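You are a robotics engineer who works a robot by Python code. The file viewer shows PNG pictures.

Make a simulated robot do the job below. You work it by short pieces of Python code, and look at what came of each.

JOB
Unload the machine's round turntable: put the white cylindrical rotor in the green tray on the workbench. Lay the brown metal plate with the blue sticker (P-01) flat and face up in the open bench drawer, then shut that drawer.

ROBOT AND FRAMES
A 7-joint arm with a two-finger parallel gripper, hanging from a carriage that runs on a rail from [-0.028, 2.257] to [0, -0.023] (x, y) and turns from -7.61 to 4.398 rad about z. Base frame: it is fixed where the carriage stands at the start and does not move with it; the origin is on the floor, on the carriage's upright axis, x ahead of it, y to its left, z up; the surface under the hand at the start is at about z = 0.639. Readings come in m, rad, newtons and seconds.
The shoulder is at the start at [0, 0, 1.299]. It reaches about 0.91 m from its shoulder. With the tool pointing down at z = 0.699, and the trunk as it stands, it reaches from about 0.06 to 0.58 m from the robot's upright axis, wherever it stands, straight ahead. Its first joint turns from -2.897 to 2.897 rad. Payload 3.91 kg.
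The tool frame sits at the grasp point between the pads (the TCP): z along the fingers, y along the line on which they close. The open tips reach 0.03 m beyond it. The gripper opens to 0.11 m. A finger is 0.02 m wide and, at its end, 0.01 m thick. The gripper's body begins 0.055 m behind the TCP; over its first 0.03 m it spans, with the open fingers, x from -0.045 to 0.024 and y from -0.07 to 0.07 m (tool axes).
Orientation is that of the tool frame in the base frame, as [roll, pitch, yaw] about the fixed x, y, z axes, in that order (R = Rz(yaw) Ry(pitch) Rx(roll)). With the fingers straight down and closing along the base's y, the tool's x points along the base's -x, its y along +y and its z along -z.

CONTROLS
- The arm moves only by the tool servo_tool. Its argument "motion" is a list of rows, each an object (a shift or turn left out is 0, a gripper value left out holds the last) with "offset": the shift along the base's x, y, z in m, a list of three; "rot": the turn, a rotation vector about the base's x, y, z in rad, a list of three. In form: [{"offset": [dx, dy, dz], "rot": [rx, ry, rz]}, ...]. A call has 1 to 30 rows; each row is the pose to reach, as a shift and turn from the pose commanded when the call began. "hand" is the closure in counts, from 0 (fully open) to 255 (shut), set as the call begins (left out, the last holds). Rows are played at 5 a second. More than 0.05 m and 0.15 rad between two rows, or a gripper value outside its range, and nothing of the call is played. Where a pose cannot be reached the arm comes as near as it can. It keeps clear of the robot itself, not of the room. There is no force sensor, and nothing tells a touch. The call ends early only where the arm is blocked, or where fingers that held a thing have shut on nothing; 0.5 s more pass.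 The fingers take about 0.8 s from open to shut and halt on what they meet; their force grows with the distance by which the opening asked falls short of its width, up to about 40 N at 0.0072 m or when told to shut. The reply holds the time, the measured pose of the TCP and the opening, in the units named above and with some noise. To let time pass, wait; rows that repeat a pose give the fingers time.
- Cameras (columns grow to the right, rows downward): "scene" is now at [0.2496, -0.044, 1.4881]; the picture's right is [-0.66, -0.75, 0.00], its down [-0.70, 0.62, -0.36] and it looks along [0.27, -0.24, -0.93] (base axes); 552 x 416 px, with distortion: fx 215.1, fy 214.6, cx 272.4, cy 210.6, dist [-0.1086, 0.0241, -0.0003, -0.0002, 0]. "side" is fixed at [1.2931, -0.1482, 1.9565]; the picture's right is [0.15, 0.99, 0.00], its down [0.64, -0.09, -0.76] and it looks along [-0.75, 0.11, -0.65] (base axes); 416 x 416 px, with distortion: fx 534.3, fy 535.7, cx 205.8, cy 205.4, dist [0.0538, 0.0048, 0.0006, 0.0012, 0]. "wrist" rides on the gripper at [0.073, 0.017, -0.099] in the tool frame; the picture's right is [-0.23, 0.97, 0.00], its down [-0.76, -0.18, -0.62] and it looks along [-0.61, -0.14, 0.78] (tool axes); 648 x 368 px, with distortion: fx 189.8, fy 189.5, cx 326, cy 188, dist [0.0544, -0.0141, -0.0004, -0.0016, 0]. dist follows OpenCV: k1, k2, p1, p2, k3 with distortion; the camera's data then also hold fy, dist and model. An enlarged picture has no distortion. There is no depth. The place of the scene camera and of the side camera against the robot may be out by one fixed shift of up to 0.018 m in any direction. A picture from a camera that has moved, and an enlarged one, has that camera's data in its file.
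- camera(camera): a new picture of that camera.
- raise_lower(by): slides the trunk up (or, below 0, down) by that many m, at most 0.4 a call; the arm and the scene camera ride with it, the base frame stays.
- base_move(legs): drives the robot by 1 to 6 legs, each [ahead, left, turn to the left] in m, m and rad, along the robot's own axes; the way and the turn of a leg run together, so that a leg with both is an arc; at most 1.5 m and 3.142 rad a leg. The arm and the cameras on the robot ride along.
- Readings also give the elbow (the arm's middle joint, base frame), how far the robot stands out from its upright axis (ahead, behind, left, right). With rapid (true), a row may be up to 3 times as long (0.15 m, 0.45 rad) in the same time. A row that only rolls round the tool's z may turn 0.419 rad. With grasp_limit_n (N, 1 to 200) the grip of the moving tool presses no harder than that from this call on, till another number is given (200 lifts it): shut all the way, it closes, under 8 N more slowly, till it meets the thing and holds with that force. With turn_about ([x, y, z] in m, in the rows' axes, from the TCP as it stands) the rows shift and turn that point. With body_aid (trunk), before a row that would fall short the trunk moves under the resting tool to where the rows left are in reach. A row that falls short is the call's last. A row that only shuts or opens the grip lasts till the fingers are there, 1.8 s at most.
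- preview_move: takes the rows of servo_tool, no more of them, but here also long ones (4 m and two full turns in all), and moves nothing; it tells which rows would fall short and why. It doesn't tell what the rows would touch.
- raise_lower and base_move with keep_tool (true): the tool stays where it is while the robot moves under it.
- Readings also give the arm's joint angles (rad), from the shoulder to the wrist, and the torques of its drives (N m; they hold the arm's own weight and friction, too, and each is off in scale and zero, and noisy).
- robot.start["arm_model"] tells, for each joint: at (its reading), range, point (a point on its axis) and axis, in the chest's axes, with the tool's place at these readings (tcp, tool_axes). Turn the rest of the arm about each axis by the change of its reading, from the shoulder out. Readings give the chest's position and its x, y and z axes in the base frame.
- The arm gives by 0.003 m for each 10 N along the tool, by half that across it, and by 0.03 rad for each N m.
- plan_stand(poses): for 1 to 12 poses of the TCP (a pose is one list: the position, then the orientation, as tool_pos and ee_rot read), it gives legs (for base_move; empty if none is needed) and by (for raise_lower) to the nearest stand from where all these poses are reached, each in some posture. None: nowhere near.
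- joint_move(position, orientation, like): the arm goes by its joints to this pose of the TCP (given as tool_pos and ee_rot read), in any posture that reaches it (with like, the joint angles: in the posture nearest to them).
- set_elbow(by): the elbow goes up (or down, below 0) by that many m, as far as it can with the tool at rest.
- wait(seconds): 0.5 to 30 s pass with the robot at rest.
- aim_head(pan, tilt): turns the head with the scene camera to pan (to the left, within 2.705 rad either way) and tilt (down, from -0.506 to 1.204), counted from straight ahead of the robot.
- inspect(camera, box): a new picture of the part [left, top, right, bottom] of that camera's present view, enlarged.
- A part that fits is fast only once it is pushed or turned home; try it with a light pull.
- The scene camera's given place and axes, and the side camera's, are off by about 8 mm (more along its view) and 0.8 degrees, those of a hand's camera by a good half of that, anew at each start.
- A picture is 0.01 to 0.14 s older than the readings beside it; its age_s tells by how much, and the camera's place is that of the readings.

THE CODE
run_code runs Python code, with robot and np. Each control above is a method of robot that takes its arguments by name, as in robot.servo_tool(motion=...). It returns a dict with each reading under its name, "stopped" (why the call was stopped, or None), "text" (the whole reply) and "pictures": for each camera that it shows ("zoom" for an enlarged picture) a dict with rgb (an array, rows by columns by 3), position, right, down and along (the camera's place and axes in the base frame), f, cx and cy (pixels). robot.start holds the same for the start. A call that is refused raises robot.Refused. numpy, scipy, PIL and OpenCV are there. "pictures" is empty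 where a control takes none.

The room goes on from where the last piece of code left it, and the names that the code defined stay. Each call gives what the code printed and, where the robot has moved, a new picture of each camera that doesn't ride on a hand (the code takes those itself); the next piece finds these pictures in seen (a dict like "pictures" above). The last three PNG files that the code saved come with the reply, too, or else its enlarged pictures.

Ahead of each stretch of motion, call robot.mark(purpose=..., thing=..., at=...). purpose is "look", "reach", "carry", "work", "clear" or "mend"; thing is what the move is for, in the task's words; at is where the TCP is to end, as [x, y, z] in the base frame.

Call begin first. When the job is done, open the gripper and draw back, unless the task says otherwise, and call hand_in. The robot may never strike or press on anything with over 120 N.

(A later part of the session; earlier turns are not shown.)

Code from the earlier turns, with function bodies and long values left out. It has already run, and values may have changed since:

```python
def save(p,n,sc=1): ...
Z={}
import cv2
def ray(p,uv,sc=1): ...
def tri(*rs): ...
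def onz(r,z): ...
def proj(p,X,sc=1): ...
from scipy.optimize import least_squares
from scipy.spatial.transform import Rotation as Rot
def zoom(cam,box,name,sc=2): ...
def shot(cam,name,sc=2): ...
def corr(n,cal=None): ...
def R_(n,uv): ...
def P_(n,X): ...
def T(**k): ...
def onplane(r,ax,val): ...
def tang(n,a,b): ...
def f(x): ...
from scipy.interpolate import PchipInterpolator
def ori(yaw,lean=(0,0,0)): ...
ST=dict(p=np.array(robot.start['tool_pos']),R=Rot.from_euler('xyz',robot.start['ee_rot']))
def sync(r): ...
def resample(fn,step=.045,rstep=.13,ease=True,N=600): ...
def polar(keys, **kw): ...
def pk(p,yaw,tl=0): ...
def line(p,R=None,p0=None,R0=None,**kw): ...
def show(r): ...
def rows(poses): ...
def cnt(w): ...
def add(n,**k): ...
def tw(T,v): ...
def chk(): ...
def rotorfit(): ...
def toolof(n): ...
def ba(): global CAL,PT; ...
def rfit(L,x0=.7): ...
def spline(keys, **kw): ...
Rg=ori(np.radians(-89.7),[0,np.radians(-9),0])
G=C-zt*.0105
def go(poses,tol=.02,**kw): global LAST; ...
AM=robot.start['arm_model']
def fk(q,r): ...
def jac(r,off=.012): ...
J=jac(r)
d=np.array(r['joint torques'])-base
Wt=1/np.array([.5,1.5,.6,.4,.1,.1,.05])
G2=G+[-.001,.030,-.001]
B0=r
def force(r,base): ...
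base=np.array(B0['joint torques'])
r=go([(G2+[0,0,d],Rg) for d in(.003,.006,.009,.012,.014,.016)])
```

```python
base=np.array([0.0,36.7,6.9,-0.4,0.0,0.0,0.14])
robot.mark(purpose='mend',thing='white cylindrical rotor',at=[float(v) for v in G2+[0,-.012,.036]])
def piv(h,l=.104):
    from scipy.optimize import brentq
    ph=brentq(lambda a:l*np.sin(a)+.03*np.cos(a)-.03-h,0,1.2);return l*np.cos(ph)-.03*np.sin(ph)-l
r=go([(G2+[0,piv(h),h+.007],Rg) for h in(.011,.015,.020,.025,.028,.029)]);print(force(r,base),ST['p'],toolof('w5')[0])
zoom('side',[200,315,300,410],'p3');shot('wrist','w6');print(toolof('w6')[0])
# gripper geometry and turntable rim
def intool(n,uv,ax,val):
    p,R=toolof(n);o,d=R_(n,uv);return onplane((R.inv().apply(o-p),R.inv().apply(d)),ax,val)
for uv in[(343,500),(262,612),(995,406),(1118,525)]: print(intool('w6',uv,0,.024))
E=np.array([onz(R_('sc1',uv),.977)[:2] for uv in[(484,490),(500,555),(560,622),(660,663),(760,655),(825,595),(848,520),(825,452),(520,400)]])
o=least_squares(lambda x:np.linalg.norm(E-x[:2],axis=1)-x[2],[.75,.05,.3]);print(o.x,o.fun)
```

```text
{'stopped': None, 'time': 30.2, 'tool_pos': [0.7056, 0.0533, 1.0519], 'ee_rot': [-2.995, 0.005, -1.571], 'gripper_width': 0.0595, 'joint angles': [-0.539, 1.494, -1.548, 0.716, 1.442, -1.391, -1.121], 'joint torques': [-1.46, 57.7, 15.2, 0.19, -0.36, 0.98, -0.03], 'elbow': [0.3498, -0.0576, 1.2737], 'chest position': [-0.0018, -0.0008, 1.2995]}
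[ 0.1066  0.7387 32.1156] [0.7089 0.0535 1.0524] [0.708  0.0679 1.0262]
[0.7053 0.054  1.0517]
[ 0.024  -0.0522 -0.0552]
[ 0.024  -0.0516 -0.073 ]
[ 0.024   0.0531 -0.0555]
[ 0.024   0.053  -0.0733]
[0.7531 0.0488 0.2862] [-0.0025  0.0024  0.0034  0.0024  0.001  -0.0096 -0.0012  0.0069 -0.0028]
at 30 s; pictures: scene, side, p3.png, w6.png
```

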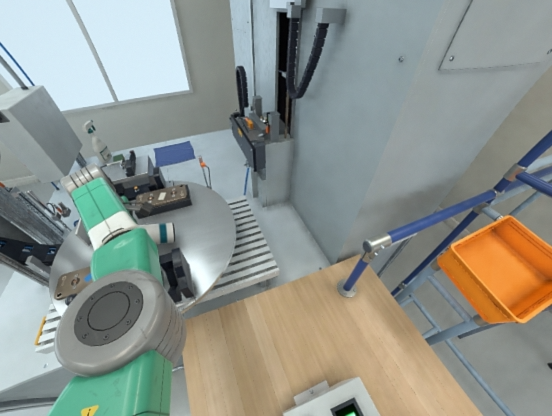

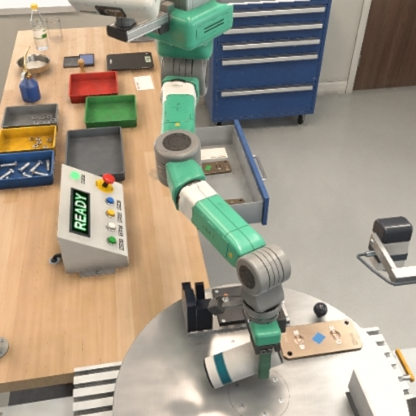

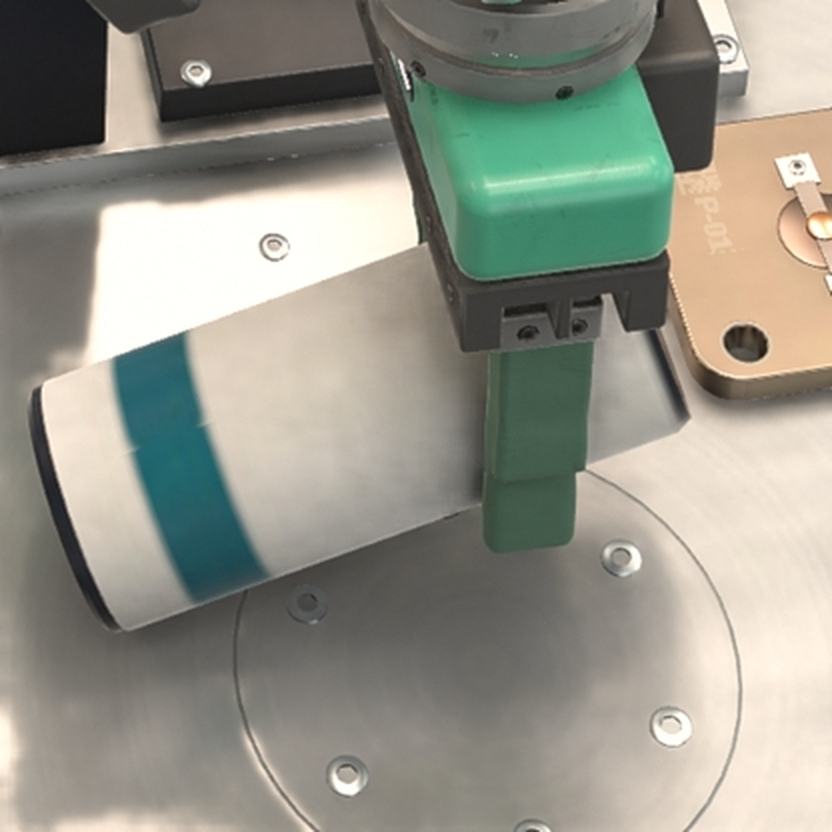

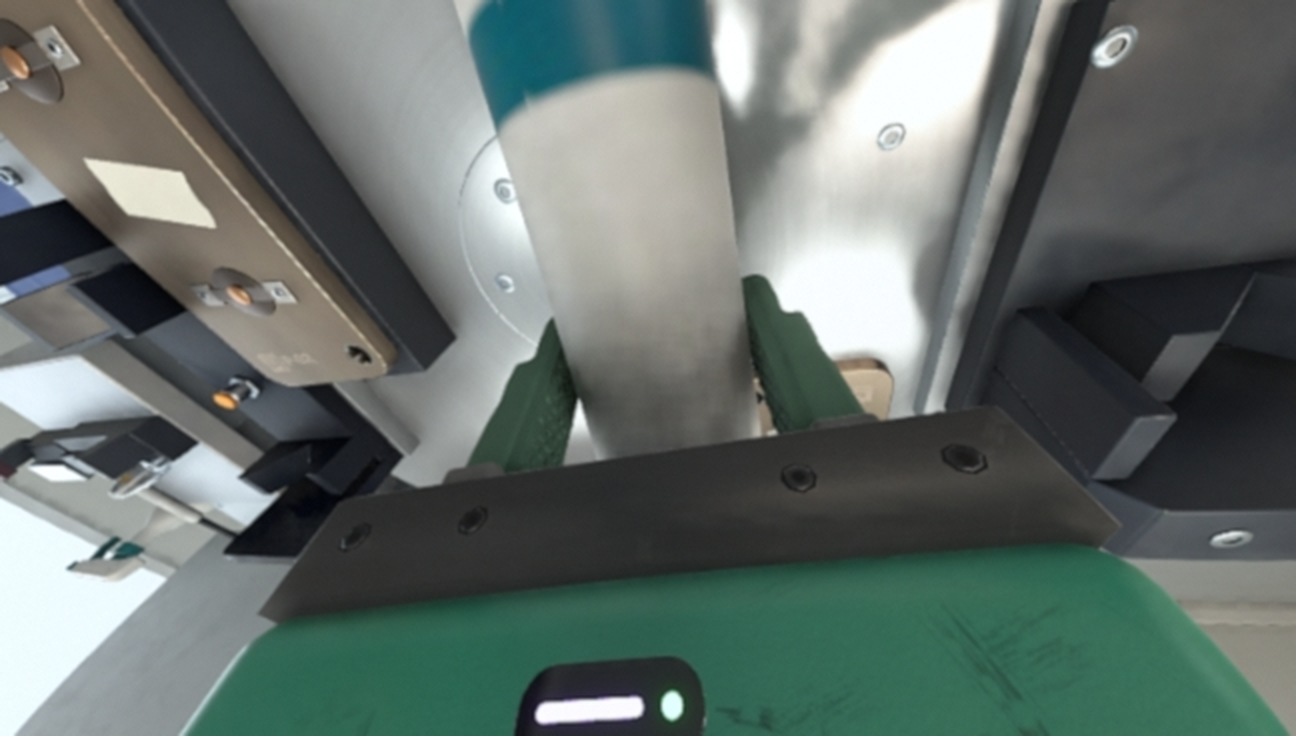

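```python
def cylfit(L,c0,a0):
    c0=np.array(c0,float);a0=np.array(a0,float);a0/=np.linalg.norm(a0)
    u=np.cross(a0,[0,0,1.]);u/=np.linalg.norm(u);v=np.cross(u,a0)
    def mk(x):
        a=a0+x[2]*u+x[3]*v;return c0+x[0]*u+x[1]*v,a/np.linalg.norm(a)
    def f(x):
        c,a=mk(x);return [abs((c+s*a-o)@nn)-.0299 for o,nn in L for s in(-.05,.05)]
    o=least_squares(f,np.zeros(4));print('res',np.round(o.fun,4));return mk(o.x)
c,a=cylfit([tang('p3',(50,380),(420,247)),tang('p3',(135,627),(680,428)),tang('w6',(470,50),(595,445)),tang('w6',(712,40),(750,390))],[.707,.02,1.03],[0,.95,.3])
p,R=toolof('w6');print(c,a,np.degrees(np.arcsin(a[2])))
ct,at=R.inv().apply(c-p),R.inv().apply(a);print(ct-at*ct[0]/at[0],at)
def onaxis(n,uv,c,a):
    o,d=R_(n,uv);s=np.linalg.lstsq(np.c_[a,-d],o-c,rcond=None)[0][0];return s
print('ends',onaxis('p3',(33,388),c,a),onaxis('p3',(116,630),c,a),onaxis('p3',(690,420),c,a),'grip',-ct[0]/at[0])
E=np.array([onz(R_('sd0',uv),.977)[:2] for uv in[(283,1020),(290,950),(312,885),(360,820),(440,758),(740,724),(800,745),(860,780),(920,835),(985,925),(1015,1000)]])
o=least_squares(lambda x:np.linalg.norm(E-x[:2],axis=1)-x[2],[.75,.05,.3]);print(o.x,o.fun)
print('P02 block',onz(R_('h3',(1025,152)),.977),onz(R_('c1',(120,157)),.977),T(h3=(1061,97),sc0=(402,303)))
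print('slot base',T(sd0=(186,918),sc0=(688,407)),T(sc1=(871,713),sd0=(186,918)))
print('fixture',onz(R_('i2',(905,583)),.99),onz(R_('i2',(862,305)),.99),T(i2=(788,182),c3=(85,460)))
```

```text
res [-0.0005 -0.0005 -0.0002 -0.001   0.0004 -0.0005  0.0005 -0.0009]
[0.7091 0.0206 1.028 ] [-0.0403  0.9499  0.3099] 18.055945453772864
[ 0.     -0.0005  0.0129] [-0.951  -0.0049 -0.3092]
ends -0.06919855262917099 -0.06835154665930857 0.07505270076711891 grip 0.03521990718999759
[0.7476 0.0488 0.2846] [-0.0005  0.0012  0.0027 -0.0007 -0.0043 -0.0002  0.0025  0.0023 -0.0009
 -0.0011 -0.0009]
P02 block [ 0.847  -0.1116  0.977 ] [0.8452 0.0757 0.977 ] (array([ 0.8715, -0.1177,  0.977 ]), np.float64(0.0055))
slot base (array([ 0.5601, -0.3297,  0.8647]), np.float64(0.0013)) (array([ 0.5605, -0.3291,  0.8644]), np.float64(0.002))
fixture [ 0.4934 -0.0762  0.99  ] [ 0.6002 -0.0741  0.99  ] (array([ 0.5966, -0.0728,  1.0754]), np.float64(0.0007))
at 30 s; pictures: none, as the robot has not moved
```

```python
ZT=.9775;RR=.03;LR=.1445
def rpose(fx,fy,fz,A,ph,th,psi,l,d,full=False):
    A,ph,th,psi=np.radians([A,ph,th,psi]);z=np.array([0,0,1.])
    h=np.array([np.cos(A),np.sin(A),0]);s=np.cross(z,h)
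    a=np.cos(ph)*h+np.sin(ph)*z;u=-np.sin(ph)*h+np.cos(ph)*z
    e0=np.array([fx,fy,fz])+RR*u;g=e0+l*a;m=np.cos(th)*u+np.sin(th)*s
    tz=-(np.cos(psi)*a+np.sin(psi)*m);tx=-np.sin(psi)*a+np.cos(psi)*m
    out=(g-tz*(.03-d),Rot.from_matrix(np.c_[tx,np.cross(tz,tx),tz]))
    return out+(e0,a) if full else out
def rpath(keys,ts=None,**kw):
    K=np.array(keys,float);I=PchipInterpolator(np.linspace(0,1,len(K)) if ts is None else ts,K)
    return resample(lambda t:rpose(*I(t)),N=200,**kw)
def boxpts(lo,hi,n=5):
    g=np.array(np.meshgrid(*[np.linspace(a,b,n) for a,b in zip(lo,hi)])).reshape(3,-1).T;return g
def handpts(w):
    P={}
    P['fing']=np.vstack([boxpts([-.01,sg*w/2,0],[.01,sg*(w/2+.011),.03],3) for sg in(1,-1)]+[boxpts([-.012,sg*w/2,-.07],[.012,sg*(w/2+.018),.008],4) for sg in(1,-1)])
    P['body']=boxpts([-.024,-.054,-.108],[.024,.054,-.055],7)
    P['motor']=boxpts([-.046,-.03,-.108],[-.02,.03,-.06])
    an=np.linspace(0,2*np.pi,16,endpoint=False)
    P['flange']=np.array([[.042*np.cos(t),.042*np.sin(t),z] for t in an for z in np.linspace(-.18,-.108,5)])
    sp=np.random.RandomState(0).randn(200,3);sp/=np.linalg.norm(sp,axis=1)[:,None]
    P['wrist']=sp*.053+[0,0,-.205];P['cam']=sp[:60]*.022+[.083,.019,-.108]
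    return P
def sdbox(X,lo,hi):
    c=(np.array(lo)+hi)/2;q=np.abs(X-c)-(np.array(hi)-lo)/2
    return np.linalg.norm(np.maximum(q,0),axis=1)+np.minimum(q.max(1),0)
OB={'fixL':([.49,-.077,.97],[.601,-.018,1.077]),'fixbase':([.49,-.077,.97],[.602,.156,1.006]),'fixR':([.49,.077,.97],[.586,.133,1.07]),'p02':([.843,-.115,.97],[.95,.08,1.03]),
 'reader':([.68,.236,1.25],[.735,.31,1.37]),'cable':([.69,.198,1.29],[.81,.24,1.335]),'ball':([.569,.211,.97],[.602,.243,1.015]),'divider':([.76,.22,.97],[.95,.3,1.05]),'pole':([.39,-.85,.8],[.46,-.495,1.10])}
def clear(poses,w,OB=OB,table=True,extra=None):
    P=handpts(w)
    if extra is not None: P['held']=extra
    best={}
    for i,(p,R) in enumerate(poses):
        for k,Q in P.items():
            X=p+R.apply(Q);D={n:sdbox(X,*b).min() for n,b in OB.items()}
            if table and k!='held': D['table']=np.maximum(np.hypot(X[:,0]-.75,X[:,1]-.049)-.288,X[:,2]-ZT).min()
            for n,v in D.items():
                if v<best.get(n,(.06,))[0]: best[n]=(round(float(v),4),k,i)
    sh=np.array(LAST['chest position'])
    print(best,'reach',round(max(np.linalg.norm(p+R.apply([0,0,-.205])-sh) for p,R in poses),3))
e0=c-.069*a;u=np.cross(a,np.cross([0,0,1.],a));u/=np.linalg.norm(u);print('foot',e0-.03*u)
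k0=[.712,-.0357,ZT,92.6,18.1,9.2,72,.104,.0171]
q=rpose(*k0);print(q[0]-ST['p'],(q[1]*ST['R'].inv()).as_rotvec())
k1=[.722,-.10,ZT,101,9,5,72,.104,.0171];k2=[.733,-.150,ZT,110,2.5,0,72,.104,.0171];k3=[.733,-.151,ZT-.001,110,0,0,72,.104,.0171]
pp=rpath([k0,k1,k2,k3],ts=[0,.5,.93,1],step=.010,rstep=.04);print(len(pp));clear(pp,.06)
g0=[.733,-.151,ZT,110,0,0,36,.0965,.025];g1=[.733,-.151,ZT,128,33,0,36,.0965,.025];g2=[.715,-.175,ZT,152,33,50,36,.0965,.025];g3=[.708,-.19,ZT,160,33,90,36,.0965,.025]
pq=rpath([k3,g0],step=.02,rstep=.13);clear(pq,.075)
pr=rpath([g0,g1,g2,g3],step=.03,rstep=.2,ease=False);clear(pr,.06)
print(robot.preview_move(motion=rows(pp[2::3]+pp[-1:]+pq[1::2]+pq[-1:]+pr))['text'])
```

```text
foot [ 0.7115 -0.0356  0.9781]
[-0.0029  0.0001 -0.0013] [ 0.0063  0.0045 -0.0092]
15
{'table': (0.0096, 'fing', 14), 'fixL': (0.029, 'body', 14), 'fixbase': (0.0459, 'fing', 14)} reach 0.686
{'fixL': (0.0238, 'fing', 6), 'fixbase': (0.0311, 'body', 6), 'table': (0.0064, 'fing', 3), 'fixR': (0.0303, 'wrist', 6)} reach 0.68
{'fixL': (0.0146, 'body', 0), 'fixbase': (0.0495, 'fing', 0), 'table': (0.0218, 'fing', 0)} reach 0.657
every row is in reach
at 30 s; pictures: scene, side
```

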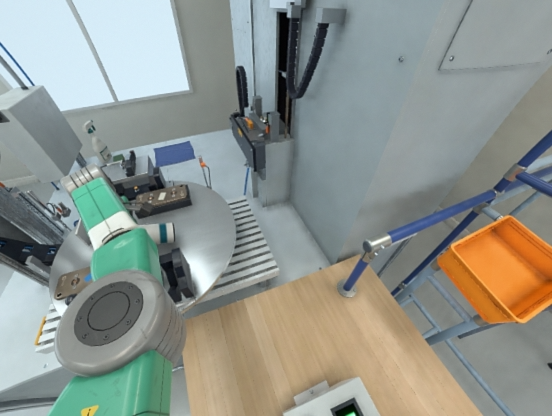

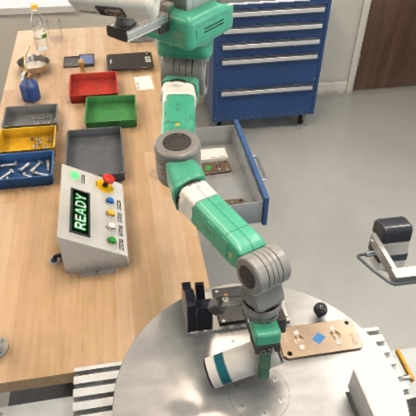

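```python
def blend(poses,q0,keep=False):
    dp=ST['p']-q0[0];dr=(ST['R']*q0[1].inv()).as_rotvec();n=len(poses);out=[]
    for i,(p,R) in enumerate(poses):
        w=1 if keep else 1-(i+1)/n
        out.append((p+w*dp,Rot.from_rotvec(w*dr)*R))
    return out
k2[0]=k3[0]=.737;k1[0]=.724
pp=blend(rpath([k0,k1,k2,k3],ts=[0,.5,.93,1],step=.010,rstep=.04),rpose(*k0))
robot.mark(purpose='mend',thing='white cylindrical rotor',at=[float(v) for v in pp[-1][0]])
r=go(pp);print(ST['p'],force(r,base))
zoom('side',[110,315,230,416],'q1');shot('wrist','w7');print(toolof('w7')[0])
```

```text
{'stopped': None, 'time': 33.7, 'tool_pos': [0.6992, -0.0469, 1.0185], 'ee_rot': [3.142, -0.314, -1.218], 'gripper_width': 0.0595, 'joint angles': [-0.49, 1.489, -1.716, 0.691, 1.314, -1.426, -1.506], 'joint torques': [1.14, 51.28, 9.73, -2.92, -2.19, -0.59, 0.36], 'elbow': [0.3467, -0.0748, 1.2684], 'chest position': [-0.0013, 0.0009, 1.2996]}
[ 0.7001 -0.0495  1.0188] [-0.8341 -3.2712 23.6391]
[ 0.6993 -0.0464  1.0186]
at 34 s; pictures: scene, side, q1.png, w7.png
```

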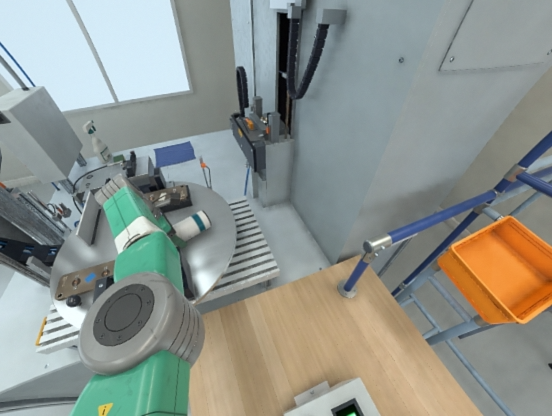

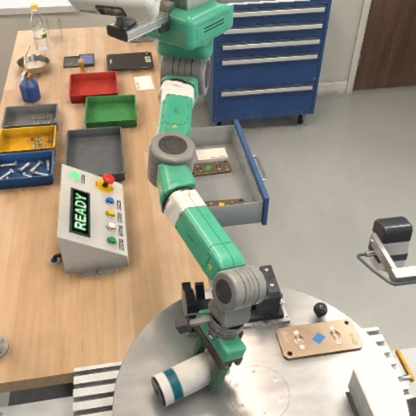

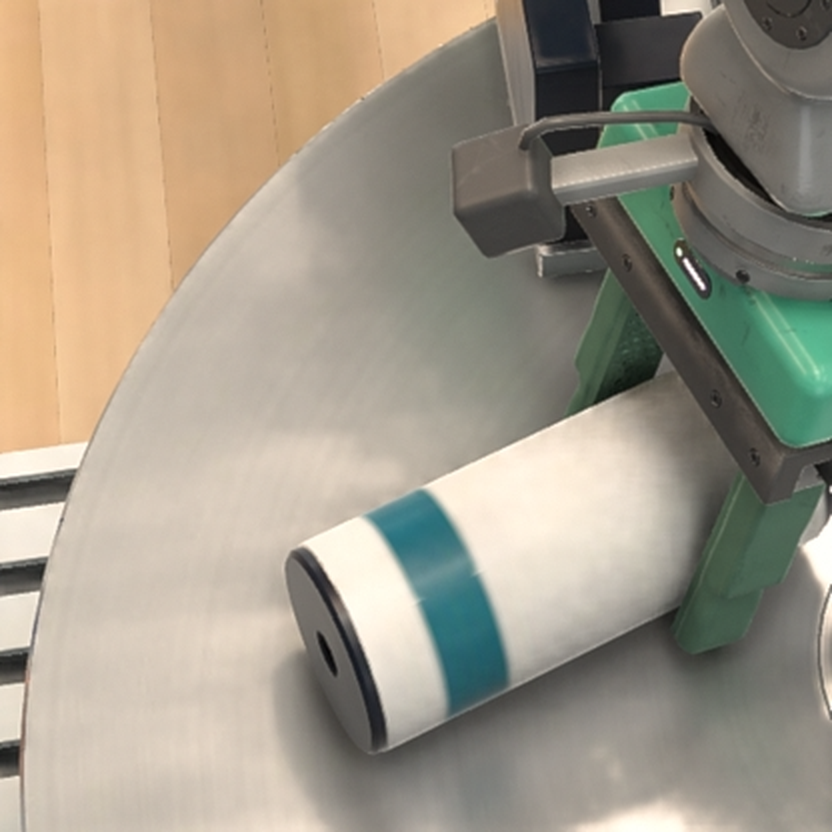

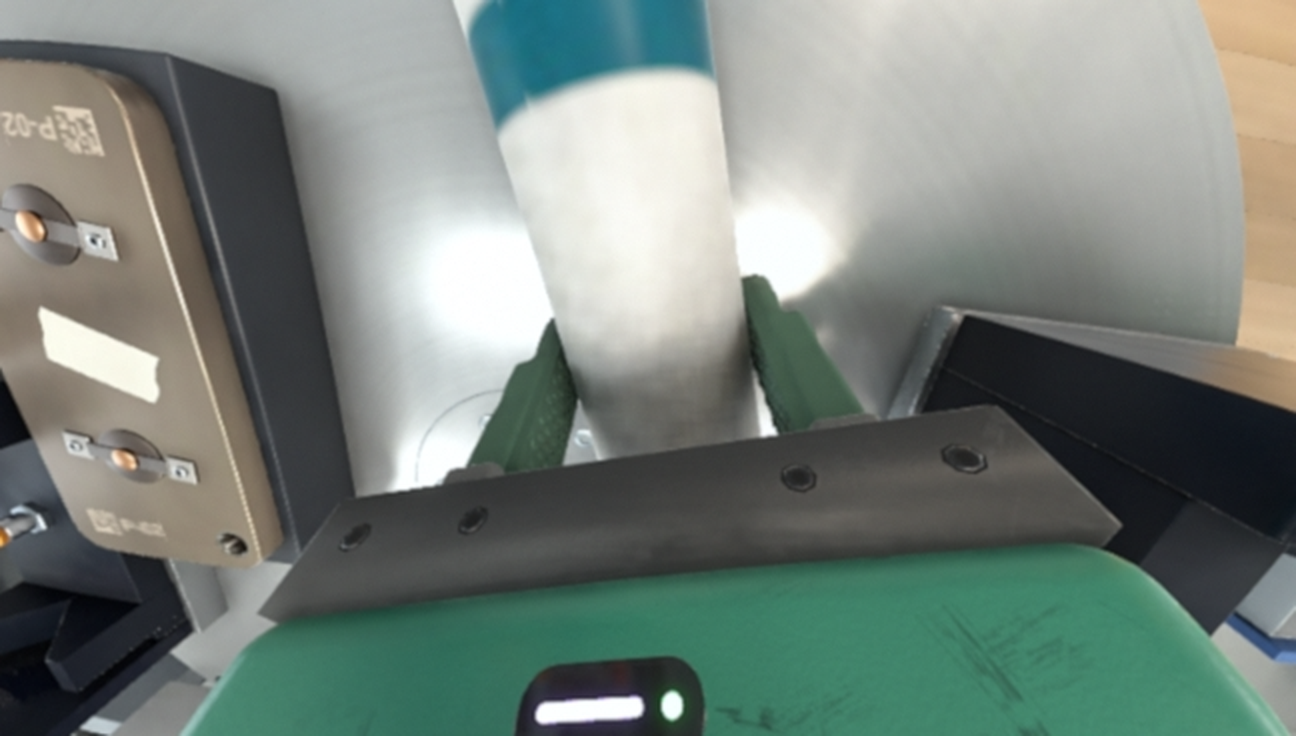

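```python
c,a=cylfit([tang('q1',(310,543),(660,378)),tang('q1',(392,748),(675,608)),tang('w7',(470,50),(595,445)),tang('w7',(712,40),(750,390))],[.72,-.1,1.007],[-.34,.94,0])
s0=onaxis('q1',(327,653),c,a);e0=c+s0*a;A0=np.degrees(np.arctan2(a[1],a[0]));print(e0,a,A0)
p,R=toolof('w7');ek=p+R.apply(np.array([0,0,.0129])-.104*at);print('by hand',ek,R.apply(at))
FX,FY=(e0[:2]+ek[:2])/2;A0=110.2
g0=[FX,FY,ZT-.0005,A0,0,0,36,.0965,.025]
robot.mark(purpose='mend',thing='white cylindrical rotor',at=[float(v) for v in rpose(*g0)[0]])
r=go([(ST['p']+[-.0004,.0015,-.003],ST['R']),(ST['p']+[-.0008,.003,-.005],ST['R'])]);print(force(r,base))
kk=[FX,FY,ZT-.004,A0,0,0,72,.104,.0171]
pq=[(ST['p'],ST['R'])]+blend(rpath([kk,g0],step=.02,rstep=.09),rpose(*kk))
r=go(pq,hand=cnt(.072));B2=r
zoom('side',[130,300,250,416],'q2');shot('wrist','w8');print(ST['p'],toolof('w8')[0])
```

```text
res [-0.0007 -0.0001 -0.0004 -0.0006  0.0003 -0.0004  0.0005 -0.0009]
[ 0.7371 -0.1488  1.0072] [-0.3436  0.9391 -0.0033] 110.09428610643559
by hand [ 0.7364 -0.1478  1.0063] [-0.3433  0.9392  0.0007]
{'stopped': None, 'time': 34.3, 'tool_pos': [0.6993, -0.0469, 1.0185], 'ee_rot': [3.142, -0.314, -1.22], 'gripper_width': 0.0594, 'joint angles': [-0.49, 1.487, -1.714, 0.695, 1.311, -1.428, -1.504], 'joint torques': [-1.94, 38.57, 8.96, -0.65, 0.08, 0.24, 0.49], 'elbow': [0.3514, -0.0767, 1.2637], 'chest position': [0.0002, -0.0007, 1.3009]}
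[0.4161 2.1421 4.702 ]
{'stopped': None, 'time': 37.0, 'tool_pos': [0.7028, -0.0523, 1.0115], 'ee_rot': [-3.137, -0.943, -1.222], 'gripper_width': 0.0724, 'joint angles': [-0.62, 1.484, -2.044, 0.784, 0.935, -1.494, -1.134], 'joint torques': [0.0, 35.9, 5.43, -3.32, -1.17, -0.52, 0.15], 'elbow': [0.3538, -0.0318, 1.2543], 'chest position': [-0.0005, 0.0003, 1.3008]}
[ 0.702  -0.054   1.0099] [ 0.7023 -0.0514  1.0098]
at 37 s; pictures: scene, side, q2.png, w8.png
```

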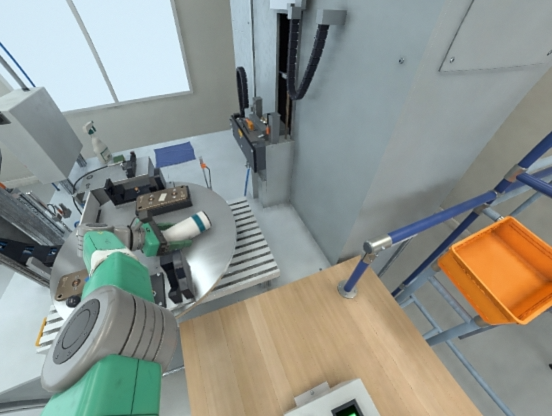

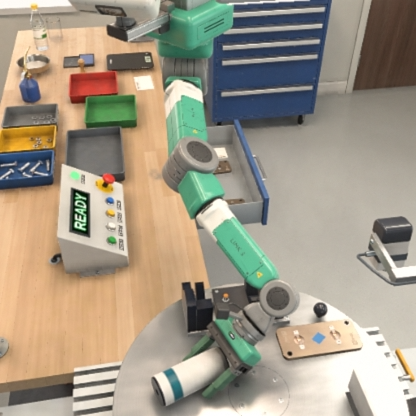

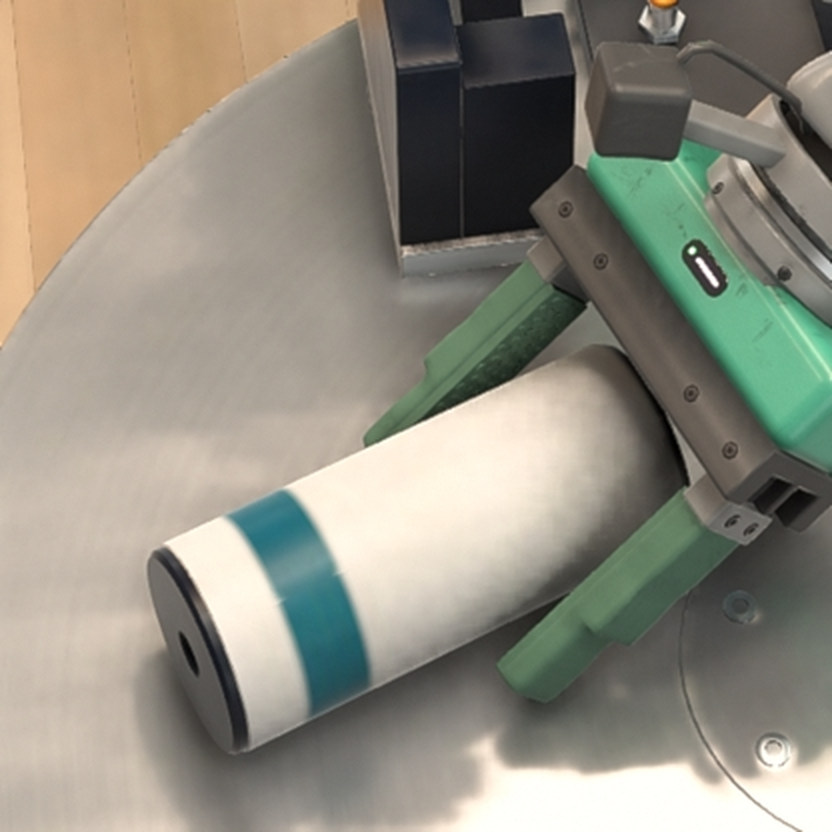

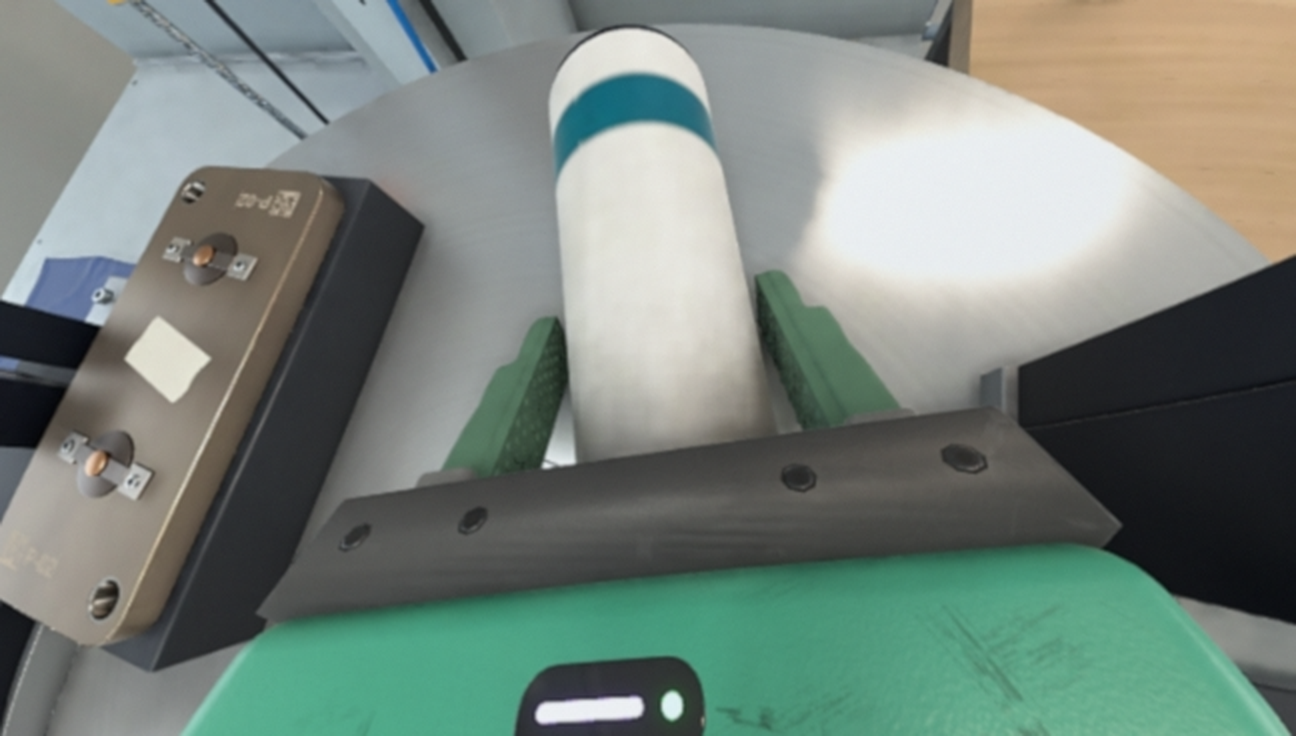

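```python
r=go([(ST['p']+[.0005,-.0015,-.0005],ST['R'])],hand=255);B3=r
zoom('wrist',[200,0,450,235],'r0');p,R=toolof('r0');print(p)
aw=np.array([np.cos(np.radians(A0)),np.sin(np.radians(A0)),0]);et=R.inv().apply([FX,FY,1.007]-p);at=R.inv().apply(aw);l=-et[0]/at[0];print('l',l,'cross',et+l*at,at)
g1=[FX,FY,ZT-.0005,124,33,0,36,.0965,.025]
pp=blend(rpath([g0,g1],step=.008,rstep=.05),rpose(*g0))
pre=[(ST['p']+[0,0,.003],ST['R'])]
pp=pre+[(q+[0,0,.006*max(0,1-i/9)],R) for i,(q,R) in enumerate(pp)]
robot.mark(purpose='mend',thing='white cylindrical rotor',at=[float(v) for v in pp[-1][0]])
r=go(pp);print(ST['p'])
zoom('wrist',[200,0,450,235],'r1');zoom('side',[120,290,250,416],'r1s');print(toolof('r1')[0])
```

```text
{'stopped': None, 'time': 37.9, 'tool_pos': [0.7034, -0.0527, 1.0104], 'ee_rot': [-3.137, -0.943, -1.222], 'gripper_width': 0.0596, 'joint angles': [-0.62, 1.484, -2.044, 0.782, 0.934, -1.494, -1.136], 'joint torques': [0.29, 36.32, 5.82, -3.21, -1.35, -0.02, 0.1], 'elbow': [0.3516, -0.0387, 1.25], 'chest position': [-0.0007, 0.0003, 1.3008]}
[ 0.7029 -0.0523  1.0097]
l 0.09799460844896375 cross [0.     0.0014 0.0046] [-0.5861  0.0008 -0.8102]
{'stopped': None, 'time': 41.4, 'tool_pos': [0.6974, -0.0916, 1.0609], 'ee_rot': [3.139, -0.363, -0.982], 'gripper_width': 0.0596, 'joint angles': [-0.328, 1.574, -1.749, 0.906, 1.318, -1.382, -1.686], 'joint torques': [0.91, 49.11, 13.58, -3.03, -2.72, 0.62, -0.03], 'elbow': [0.3306, -0.1353, 1.2949], 'chest position': [-0.0021, -0.0006, 1.3014]}
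[ 0.6996 -0.0933  1.0594]
[ 0.6966 -0.09    1.0597]
at 41 s; pictures: scene, side, r0.png, r1.png, r1s.png
```

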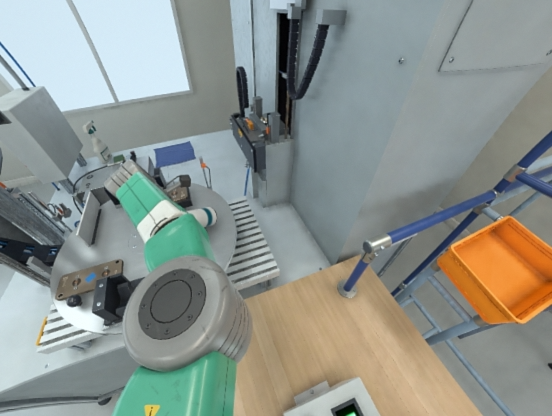

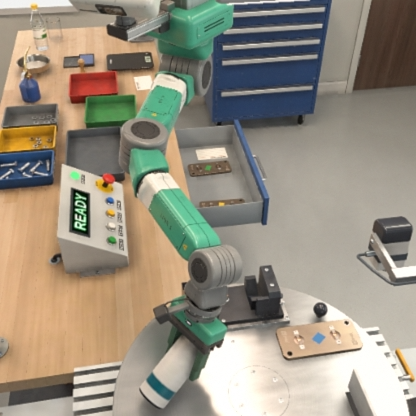

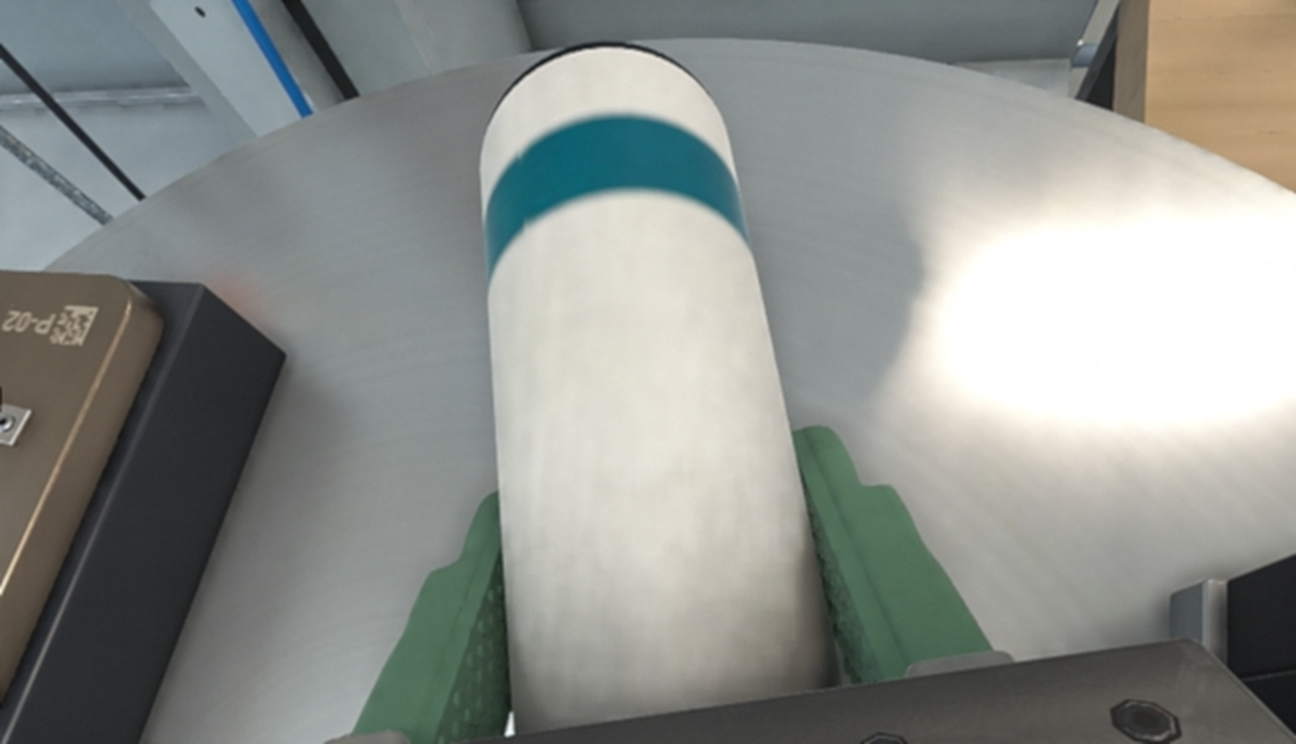

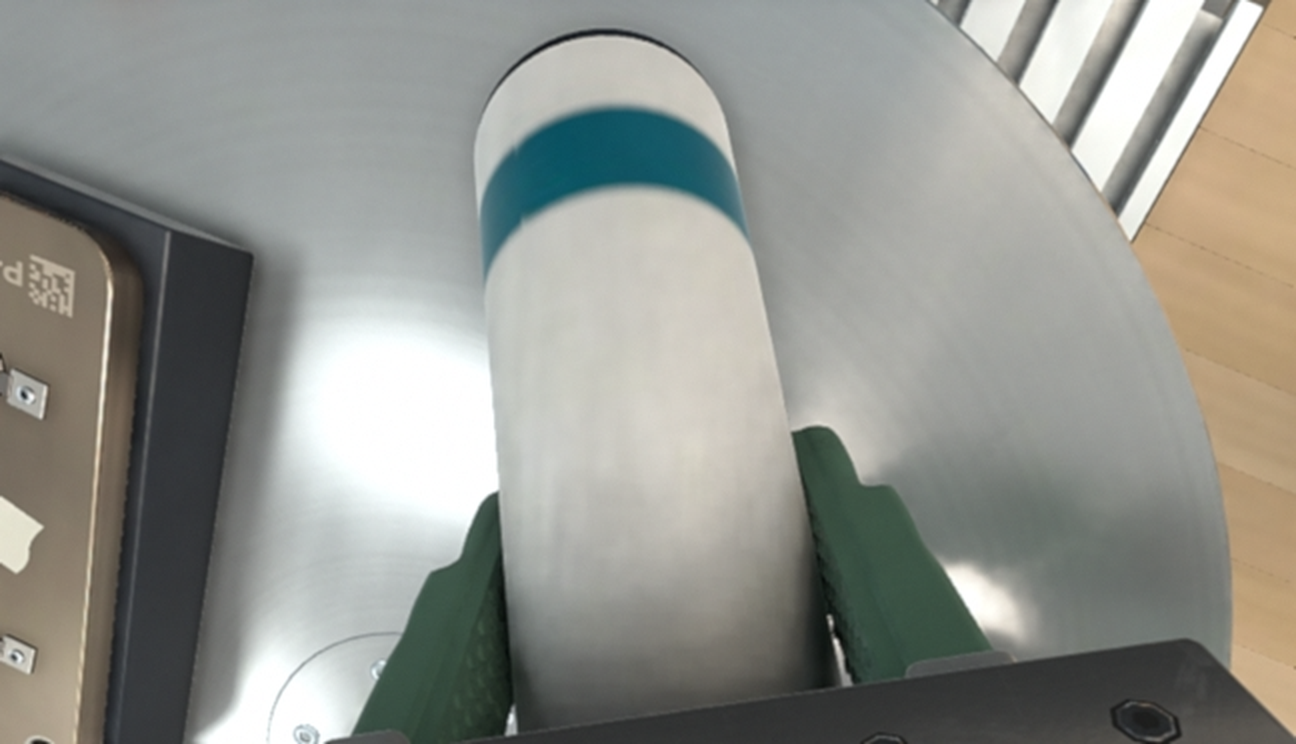

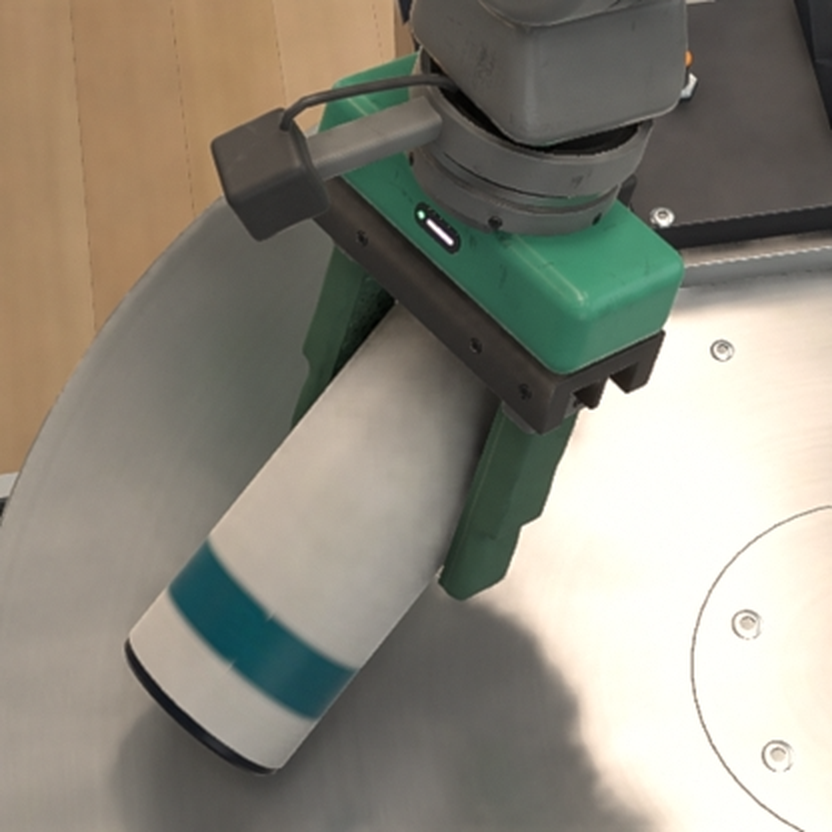

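```python
from scipy.spatial import cKDTree
def bandpts(n):
    im=Z[n]['rgb'].astype(float);im=cv2.resize(im,None,fx=2,fy=2,interpolation=cv2.INTER_CUBIC)
    q=(im[...,2]-im[...,0])/(im[...,2]+im[...,0]+1)
    m=((q>.22)&(im[...,2]>im[...,1]*1.0)&(im[...,2]<im[...,1]*1.5)&(im[...,2]>55)).astype(np.uint8)
    cs=cv2.findContours(m,cv2.RETR_EXTERNAL,cv2.CHAIN_APPROX_NONE)[0]
    return max(cs,key=cv2.contourArea)[::3,0].astype(float)
def inhand(n,x0=(36,.098,.005),S=None,fitS=False):
    U=bandpts(n);p,R=toolof(n);C=corr(n)
    o=R.inv().apply(C['position']-p);M=R.inv().apply(np.array([C['right'],C['down'],C['along']]))
    t=np.linspace(0,2*np.pi,1500)
    def model(psi,l,zc,y0,yb,s1,s2,rr):
        psi=np.radians(psi);a=np.array([-np.sin(psi),yb,-np.cos(psi)]);a/=np.linalg.norm(a);e=np.array([0,y0,zc])-l*a
        u=np.cross(a,[0,1,0]);u/=np.linalg.norm(u);v=np.cross(a,u);N=np.outer(np.cos(t),u)+np.outer(np.sin(t),v)
        vis=((o-(e+rr*N))*N).sum(1)>0;idx=np.where(vis!=np.roll(vis,1))[0]
        X=np.vstack([e+s*a+rr*N[vis] for s in(s1,s2)]+[e+np.outer(np.linspace(s1,s2,150),a)+rr*N[i] for i in idx])
        c=(X-o)@M.T;return (np.c_[C['f']*c[:,0]/c[:,2]+C['cx'],C['f']*c[:,1]/c[:,2]+C['cy']]+.5)*2-.5
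    if fitS:
        o_=least_squares(lambda x:cKDTree(model(*x0,x[0],0,*x[1:])).query(U)[0],[0,.022,.04,.03],x_scale=.001,diff_step=None,loss='soft_l1');print(o_.x,np.mean(o_.fun));return o_.x[1:]
    o_=least_squares(lambda x:cKDTree(model(*x,0,*S)).query(U)[0],list(x0)+[0],x_scale=[1,.001,.001,.001],loss='soft_l1')
    print(n,'psi,l,zc,y',o_.x,'res',np.mean(o_.fun).round(2));return o_.x
S=inhand('r0',(35.9,.098,.0046),fitS=True)
inhand('r0',S=S);x1=inhand('r1',S=S)
def rotor_world(n,x):
    p,R=toolof(n);psi=np.radians(x[0]);at=np.array([-np.sin(psi),0,-np.cos(psi)]);a=R.apply(at);e=p+R.apply(np.array([0,x[3],x[2]])-x[1]*at)
    u=np.cross(a,np.cross([0,0,1.],a));u/=np.linalg.norm(u)
    print('foot',e-.03*u,'A',np.degrees(np.arctan2(a[1],a[0])),'phi',np.degrees(np.arcsin(a[2])));return e,a
rotor_world('r1',x1)
c,a=cylfit([tang('r1s',(135,630),(390,310)),tang('r1s',(288,755),(435,570)),tang('r1',(478,180),(515,700)),tang('r1',(735,160),(835,660))],[.71,-.11,1.04],[-.47,.7,.54])
p,R=toolof('r1');ct,at=R.inv().apply(c-p),R.inv().apply(a);print(ct-at*ct[0]/at[0],np.degrees(np.arctan2(-at[0],-at[2])))
```

```text
[0.0001 0.0172 0.0348 0.0291] 0.9804380480554227
r0 psi,l,zc,y [36.8011  0.0968  0.0082 -0.0001] res 0.94
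r1 psi,l,zc,y [40.4367  0.0945  0.0166 -0.0004] res 1.06
foot [ 0.7381 -0.1516  0.9725] A 123.64009393881305 phi 28.75939068252307
res [-0.0009 -0.0005 -0.0005 -0.0005  0.0003  0.      0.0006 -0.    ]
[-0.     -0.0002  0.0065] 37.107547808519676
at 41 s; pictures: none, as the robot has not moved
```

```python
g2=[FX-.021,FY-.022,ZT-.0005,148,34,48,36,.0965,.025]
pp=rpath([g1,g2],step=.008,rstep=.065);clear(pp,.06)
robot.mark(purpose='mend',thing='white cylindrical rotor',at=[float(v) for v in pp[-1][0]])
r=go(pp);print(ST['p'])
zoom('wrist',[200,0,450,235],'r2');zoom('side',[100,280,240,416],'r2s');print(toolof('r2')[0])
```

```text
{'fixL': (0.0165, 'motor', 6), 'table': (0.0324, 'fing', 12)} reach 0.659
{'stopped': None, 'time': 44.5, 'tool_pos': [0.6584, -0.1346, 1.0622], 'ee_rot': [-2.457, -0.126, -1.203], 'gripper_width': 0.0596, 'joint angles': [0.232, 1.433, -1.63, 1.504, 1.22, -0.836, -1.426], 'joint torques': [3.56, 38.77, 21.26, -1.05, -0.98, 0.75, 0.4], 'elbow': [0.2127, -0.2857, 1.2477], 'chest position': [-0.0019, 0.0016, 1.2973]}
[ 0.659  -0.1375  1.0597]
[ 0.6586 -0.1336  1.062 ]
at 45 s; pictures: scene, side, r2.png, r2s.png
```

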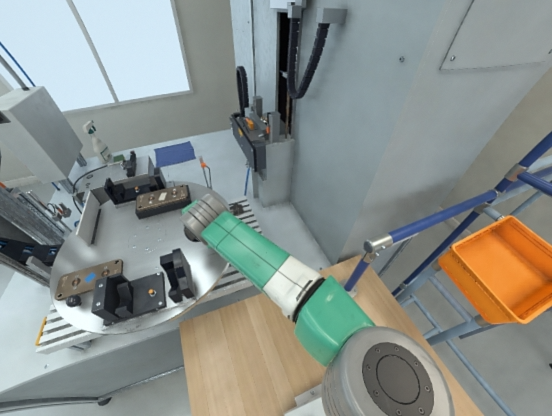

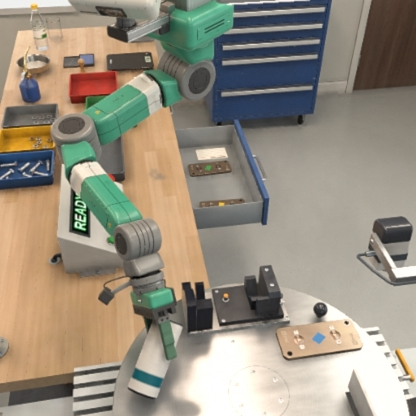

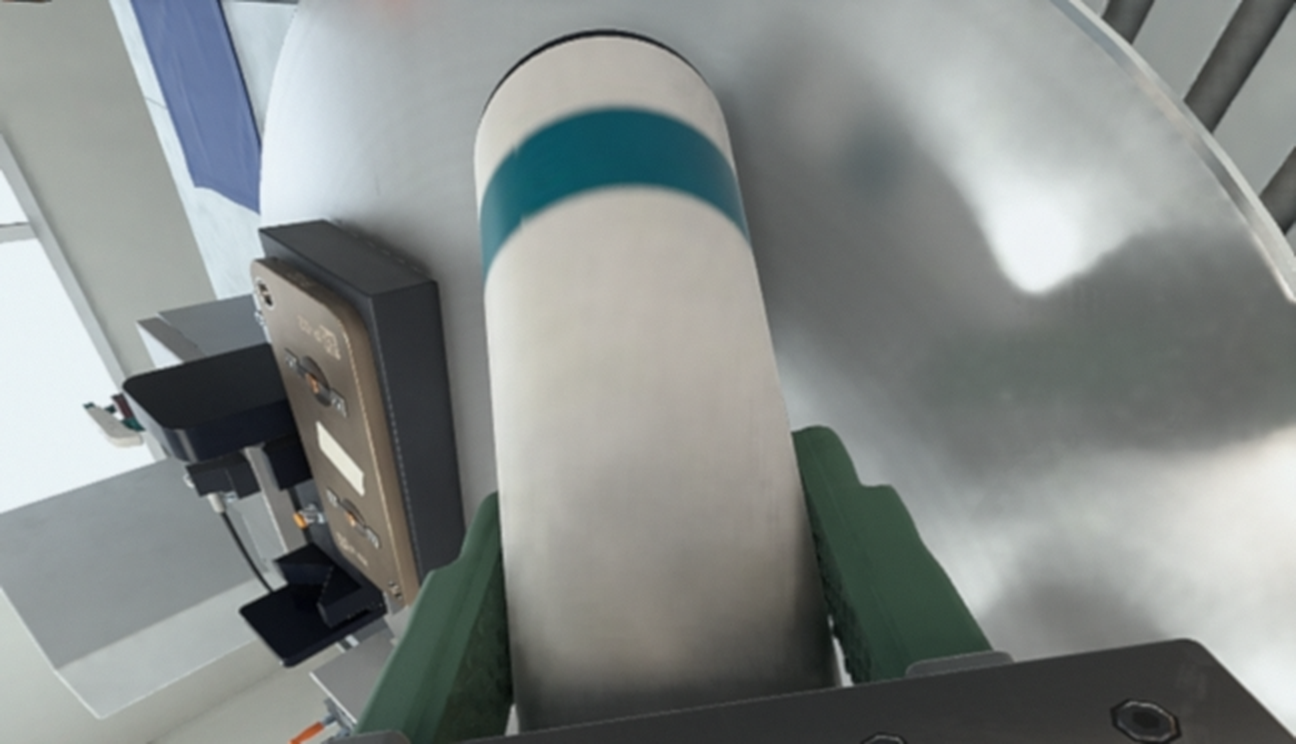

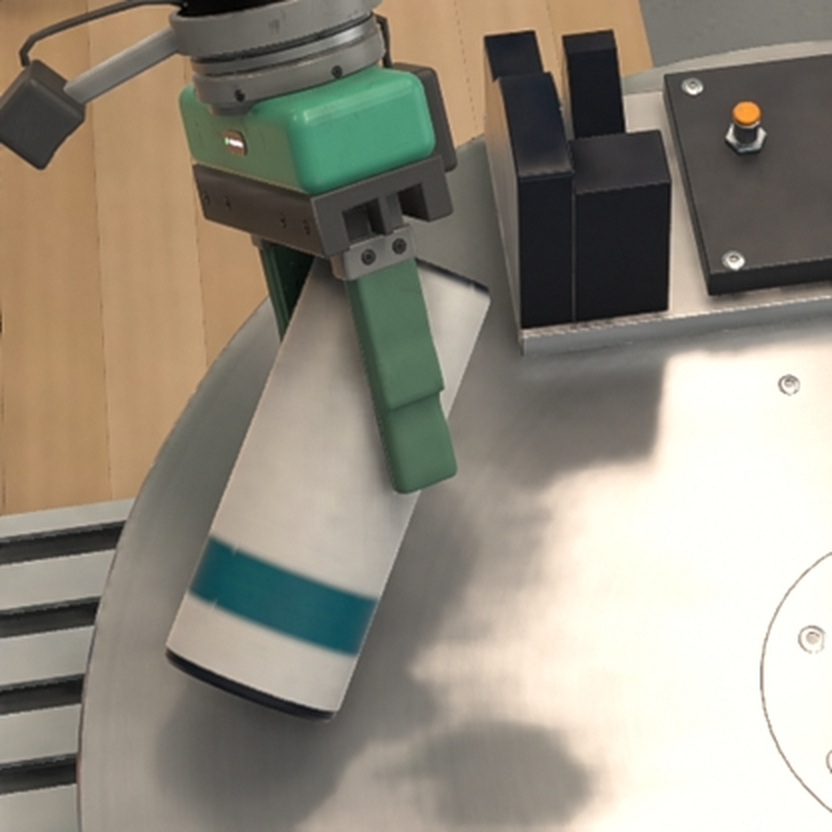

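```python
g3=[FX-.029,FY-.042,ZT-.0005,157,32,90,36,.0965,.025]
pp=rpath([g2,g3],step=.008,rstep=.07);clear(pp,.06)
t=robot.preview_move(motion=rows(pp))['text'];print(t)
if 'every row' in t:
    robot.mark(purpose='mend',thing='white cylindrical rotor',at=[float(v) for v in pp[-1][0]+[0,0,.009]])
    r=go(pp);print(ST['p'])
    zoom('wrist',[200,0,450,235],'r3');x3=inhand('r3',x1[:3],S=S)
    if r['stopped'] is None and abs(r['gripper_width']-.0596)<.001 and abs(x3[1]-x1[1])<.003:
        P0=ST['p'].copy()
        r=go([(P0+[0,0,d],ST['R']) for d in(.001,.003,.005,.007,.0085,.009)]);print(ST['p'])
        zoom('wrist',[200,0,450,235],'r4');inhand('r4',x1[:3],S=S)
        rotor_world('r4',[37.5,.0975,.0068,0])
    zoom('side',[70,280,220,416],'r4s')
```

```text
{'table': (0.0274, 'fing', 9), 'fixL': (0.0349, 'motor', 0)} reach 0.564
every row is in reach
{'stopped': None, 'time': 47.2, 'tool_pos': [0.6415, -0.1646, 1.0595], 'ee_rot': [-2.019, 0.308, -1.41], 'gripper_width': 0.0595, 'joint angles': [0.469, 1.119, -1.545, 1.618, 1.096, -0.471, -1.208], 'joint torques': [2.37, 29.96, 17.95, 0.96, -0.39, 1.15, 0.52], 'elbow': [0.127, -0.2957, 1.1447], 'chest position': [0.0, 0.0, 1.3002]}
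[ 0.6427 -0.1659  1.0557]
r3 psi,l,zc,y [37.0553  0.0968  0.0248 -0.003 ] res 6.57
{'stopped': None, 'time': 48.5, 'tool_pos': [0.6437, -0.165, 1.0605], 'ee_rot': [-2.051, 0.317, -1.425], 'gripper_width': 0.0595, 'joint angles': [0.459, 1.133, -1.536, 1.614, 1.103, -0.503, -1.185], 'joint torques': [0.15, 37.89, 28.7, 5.99, 0.11, 4.14, 0.13], 'elbow': [0.1312, -0.3004, 1.1499], 'chest position': [-0.0015, 0.0012, 1.2995]}
[ 0.6427 -0.1659  1.0647]
r4 psi,l,zc,y [40.0494  0.093   0.026  -0.0016] res 3.3
foot [ 0.708  -0.1894  0.9812] A 154.89533212905326 phi 32.324350436248594
at 49 s; pictures: scene, side, r3.png, r4.png, r4s.png
```

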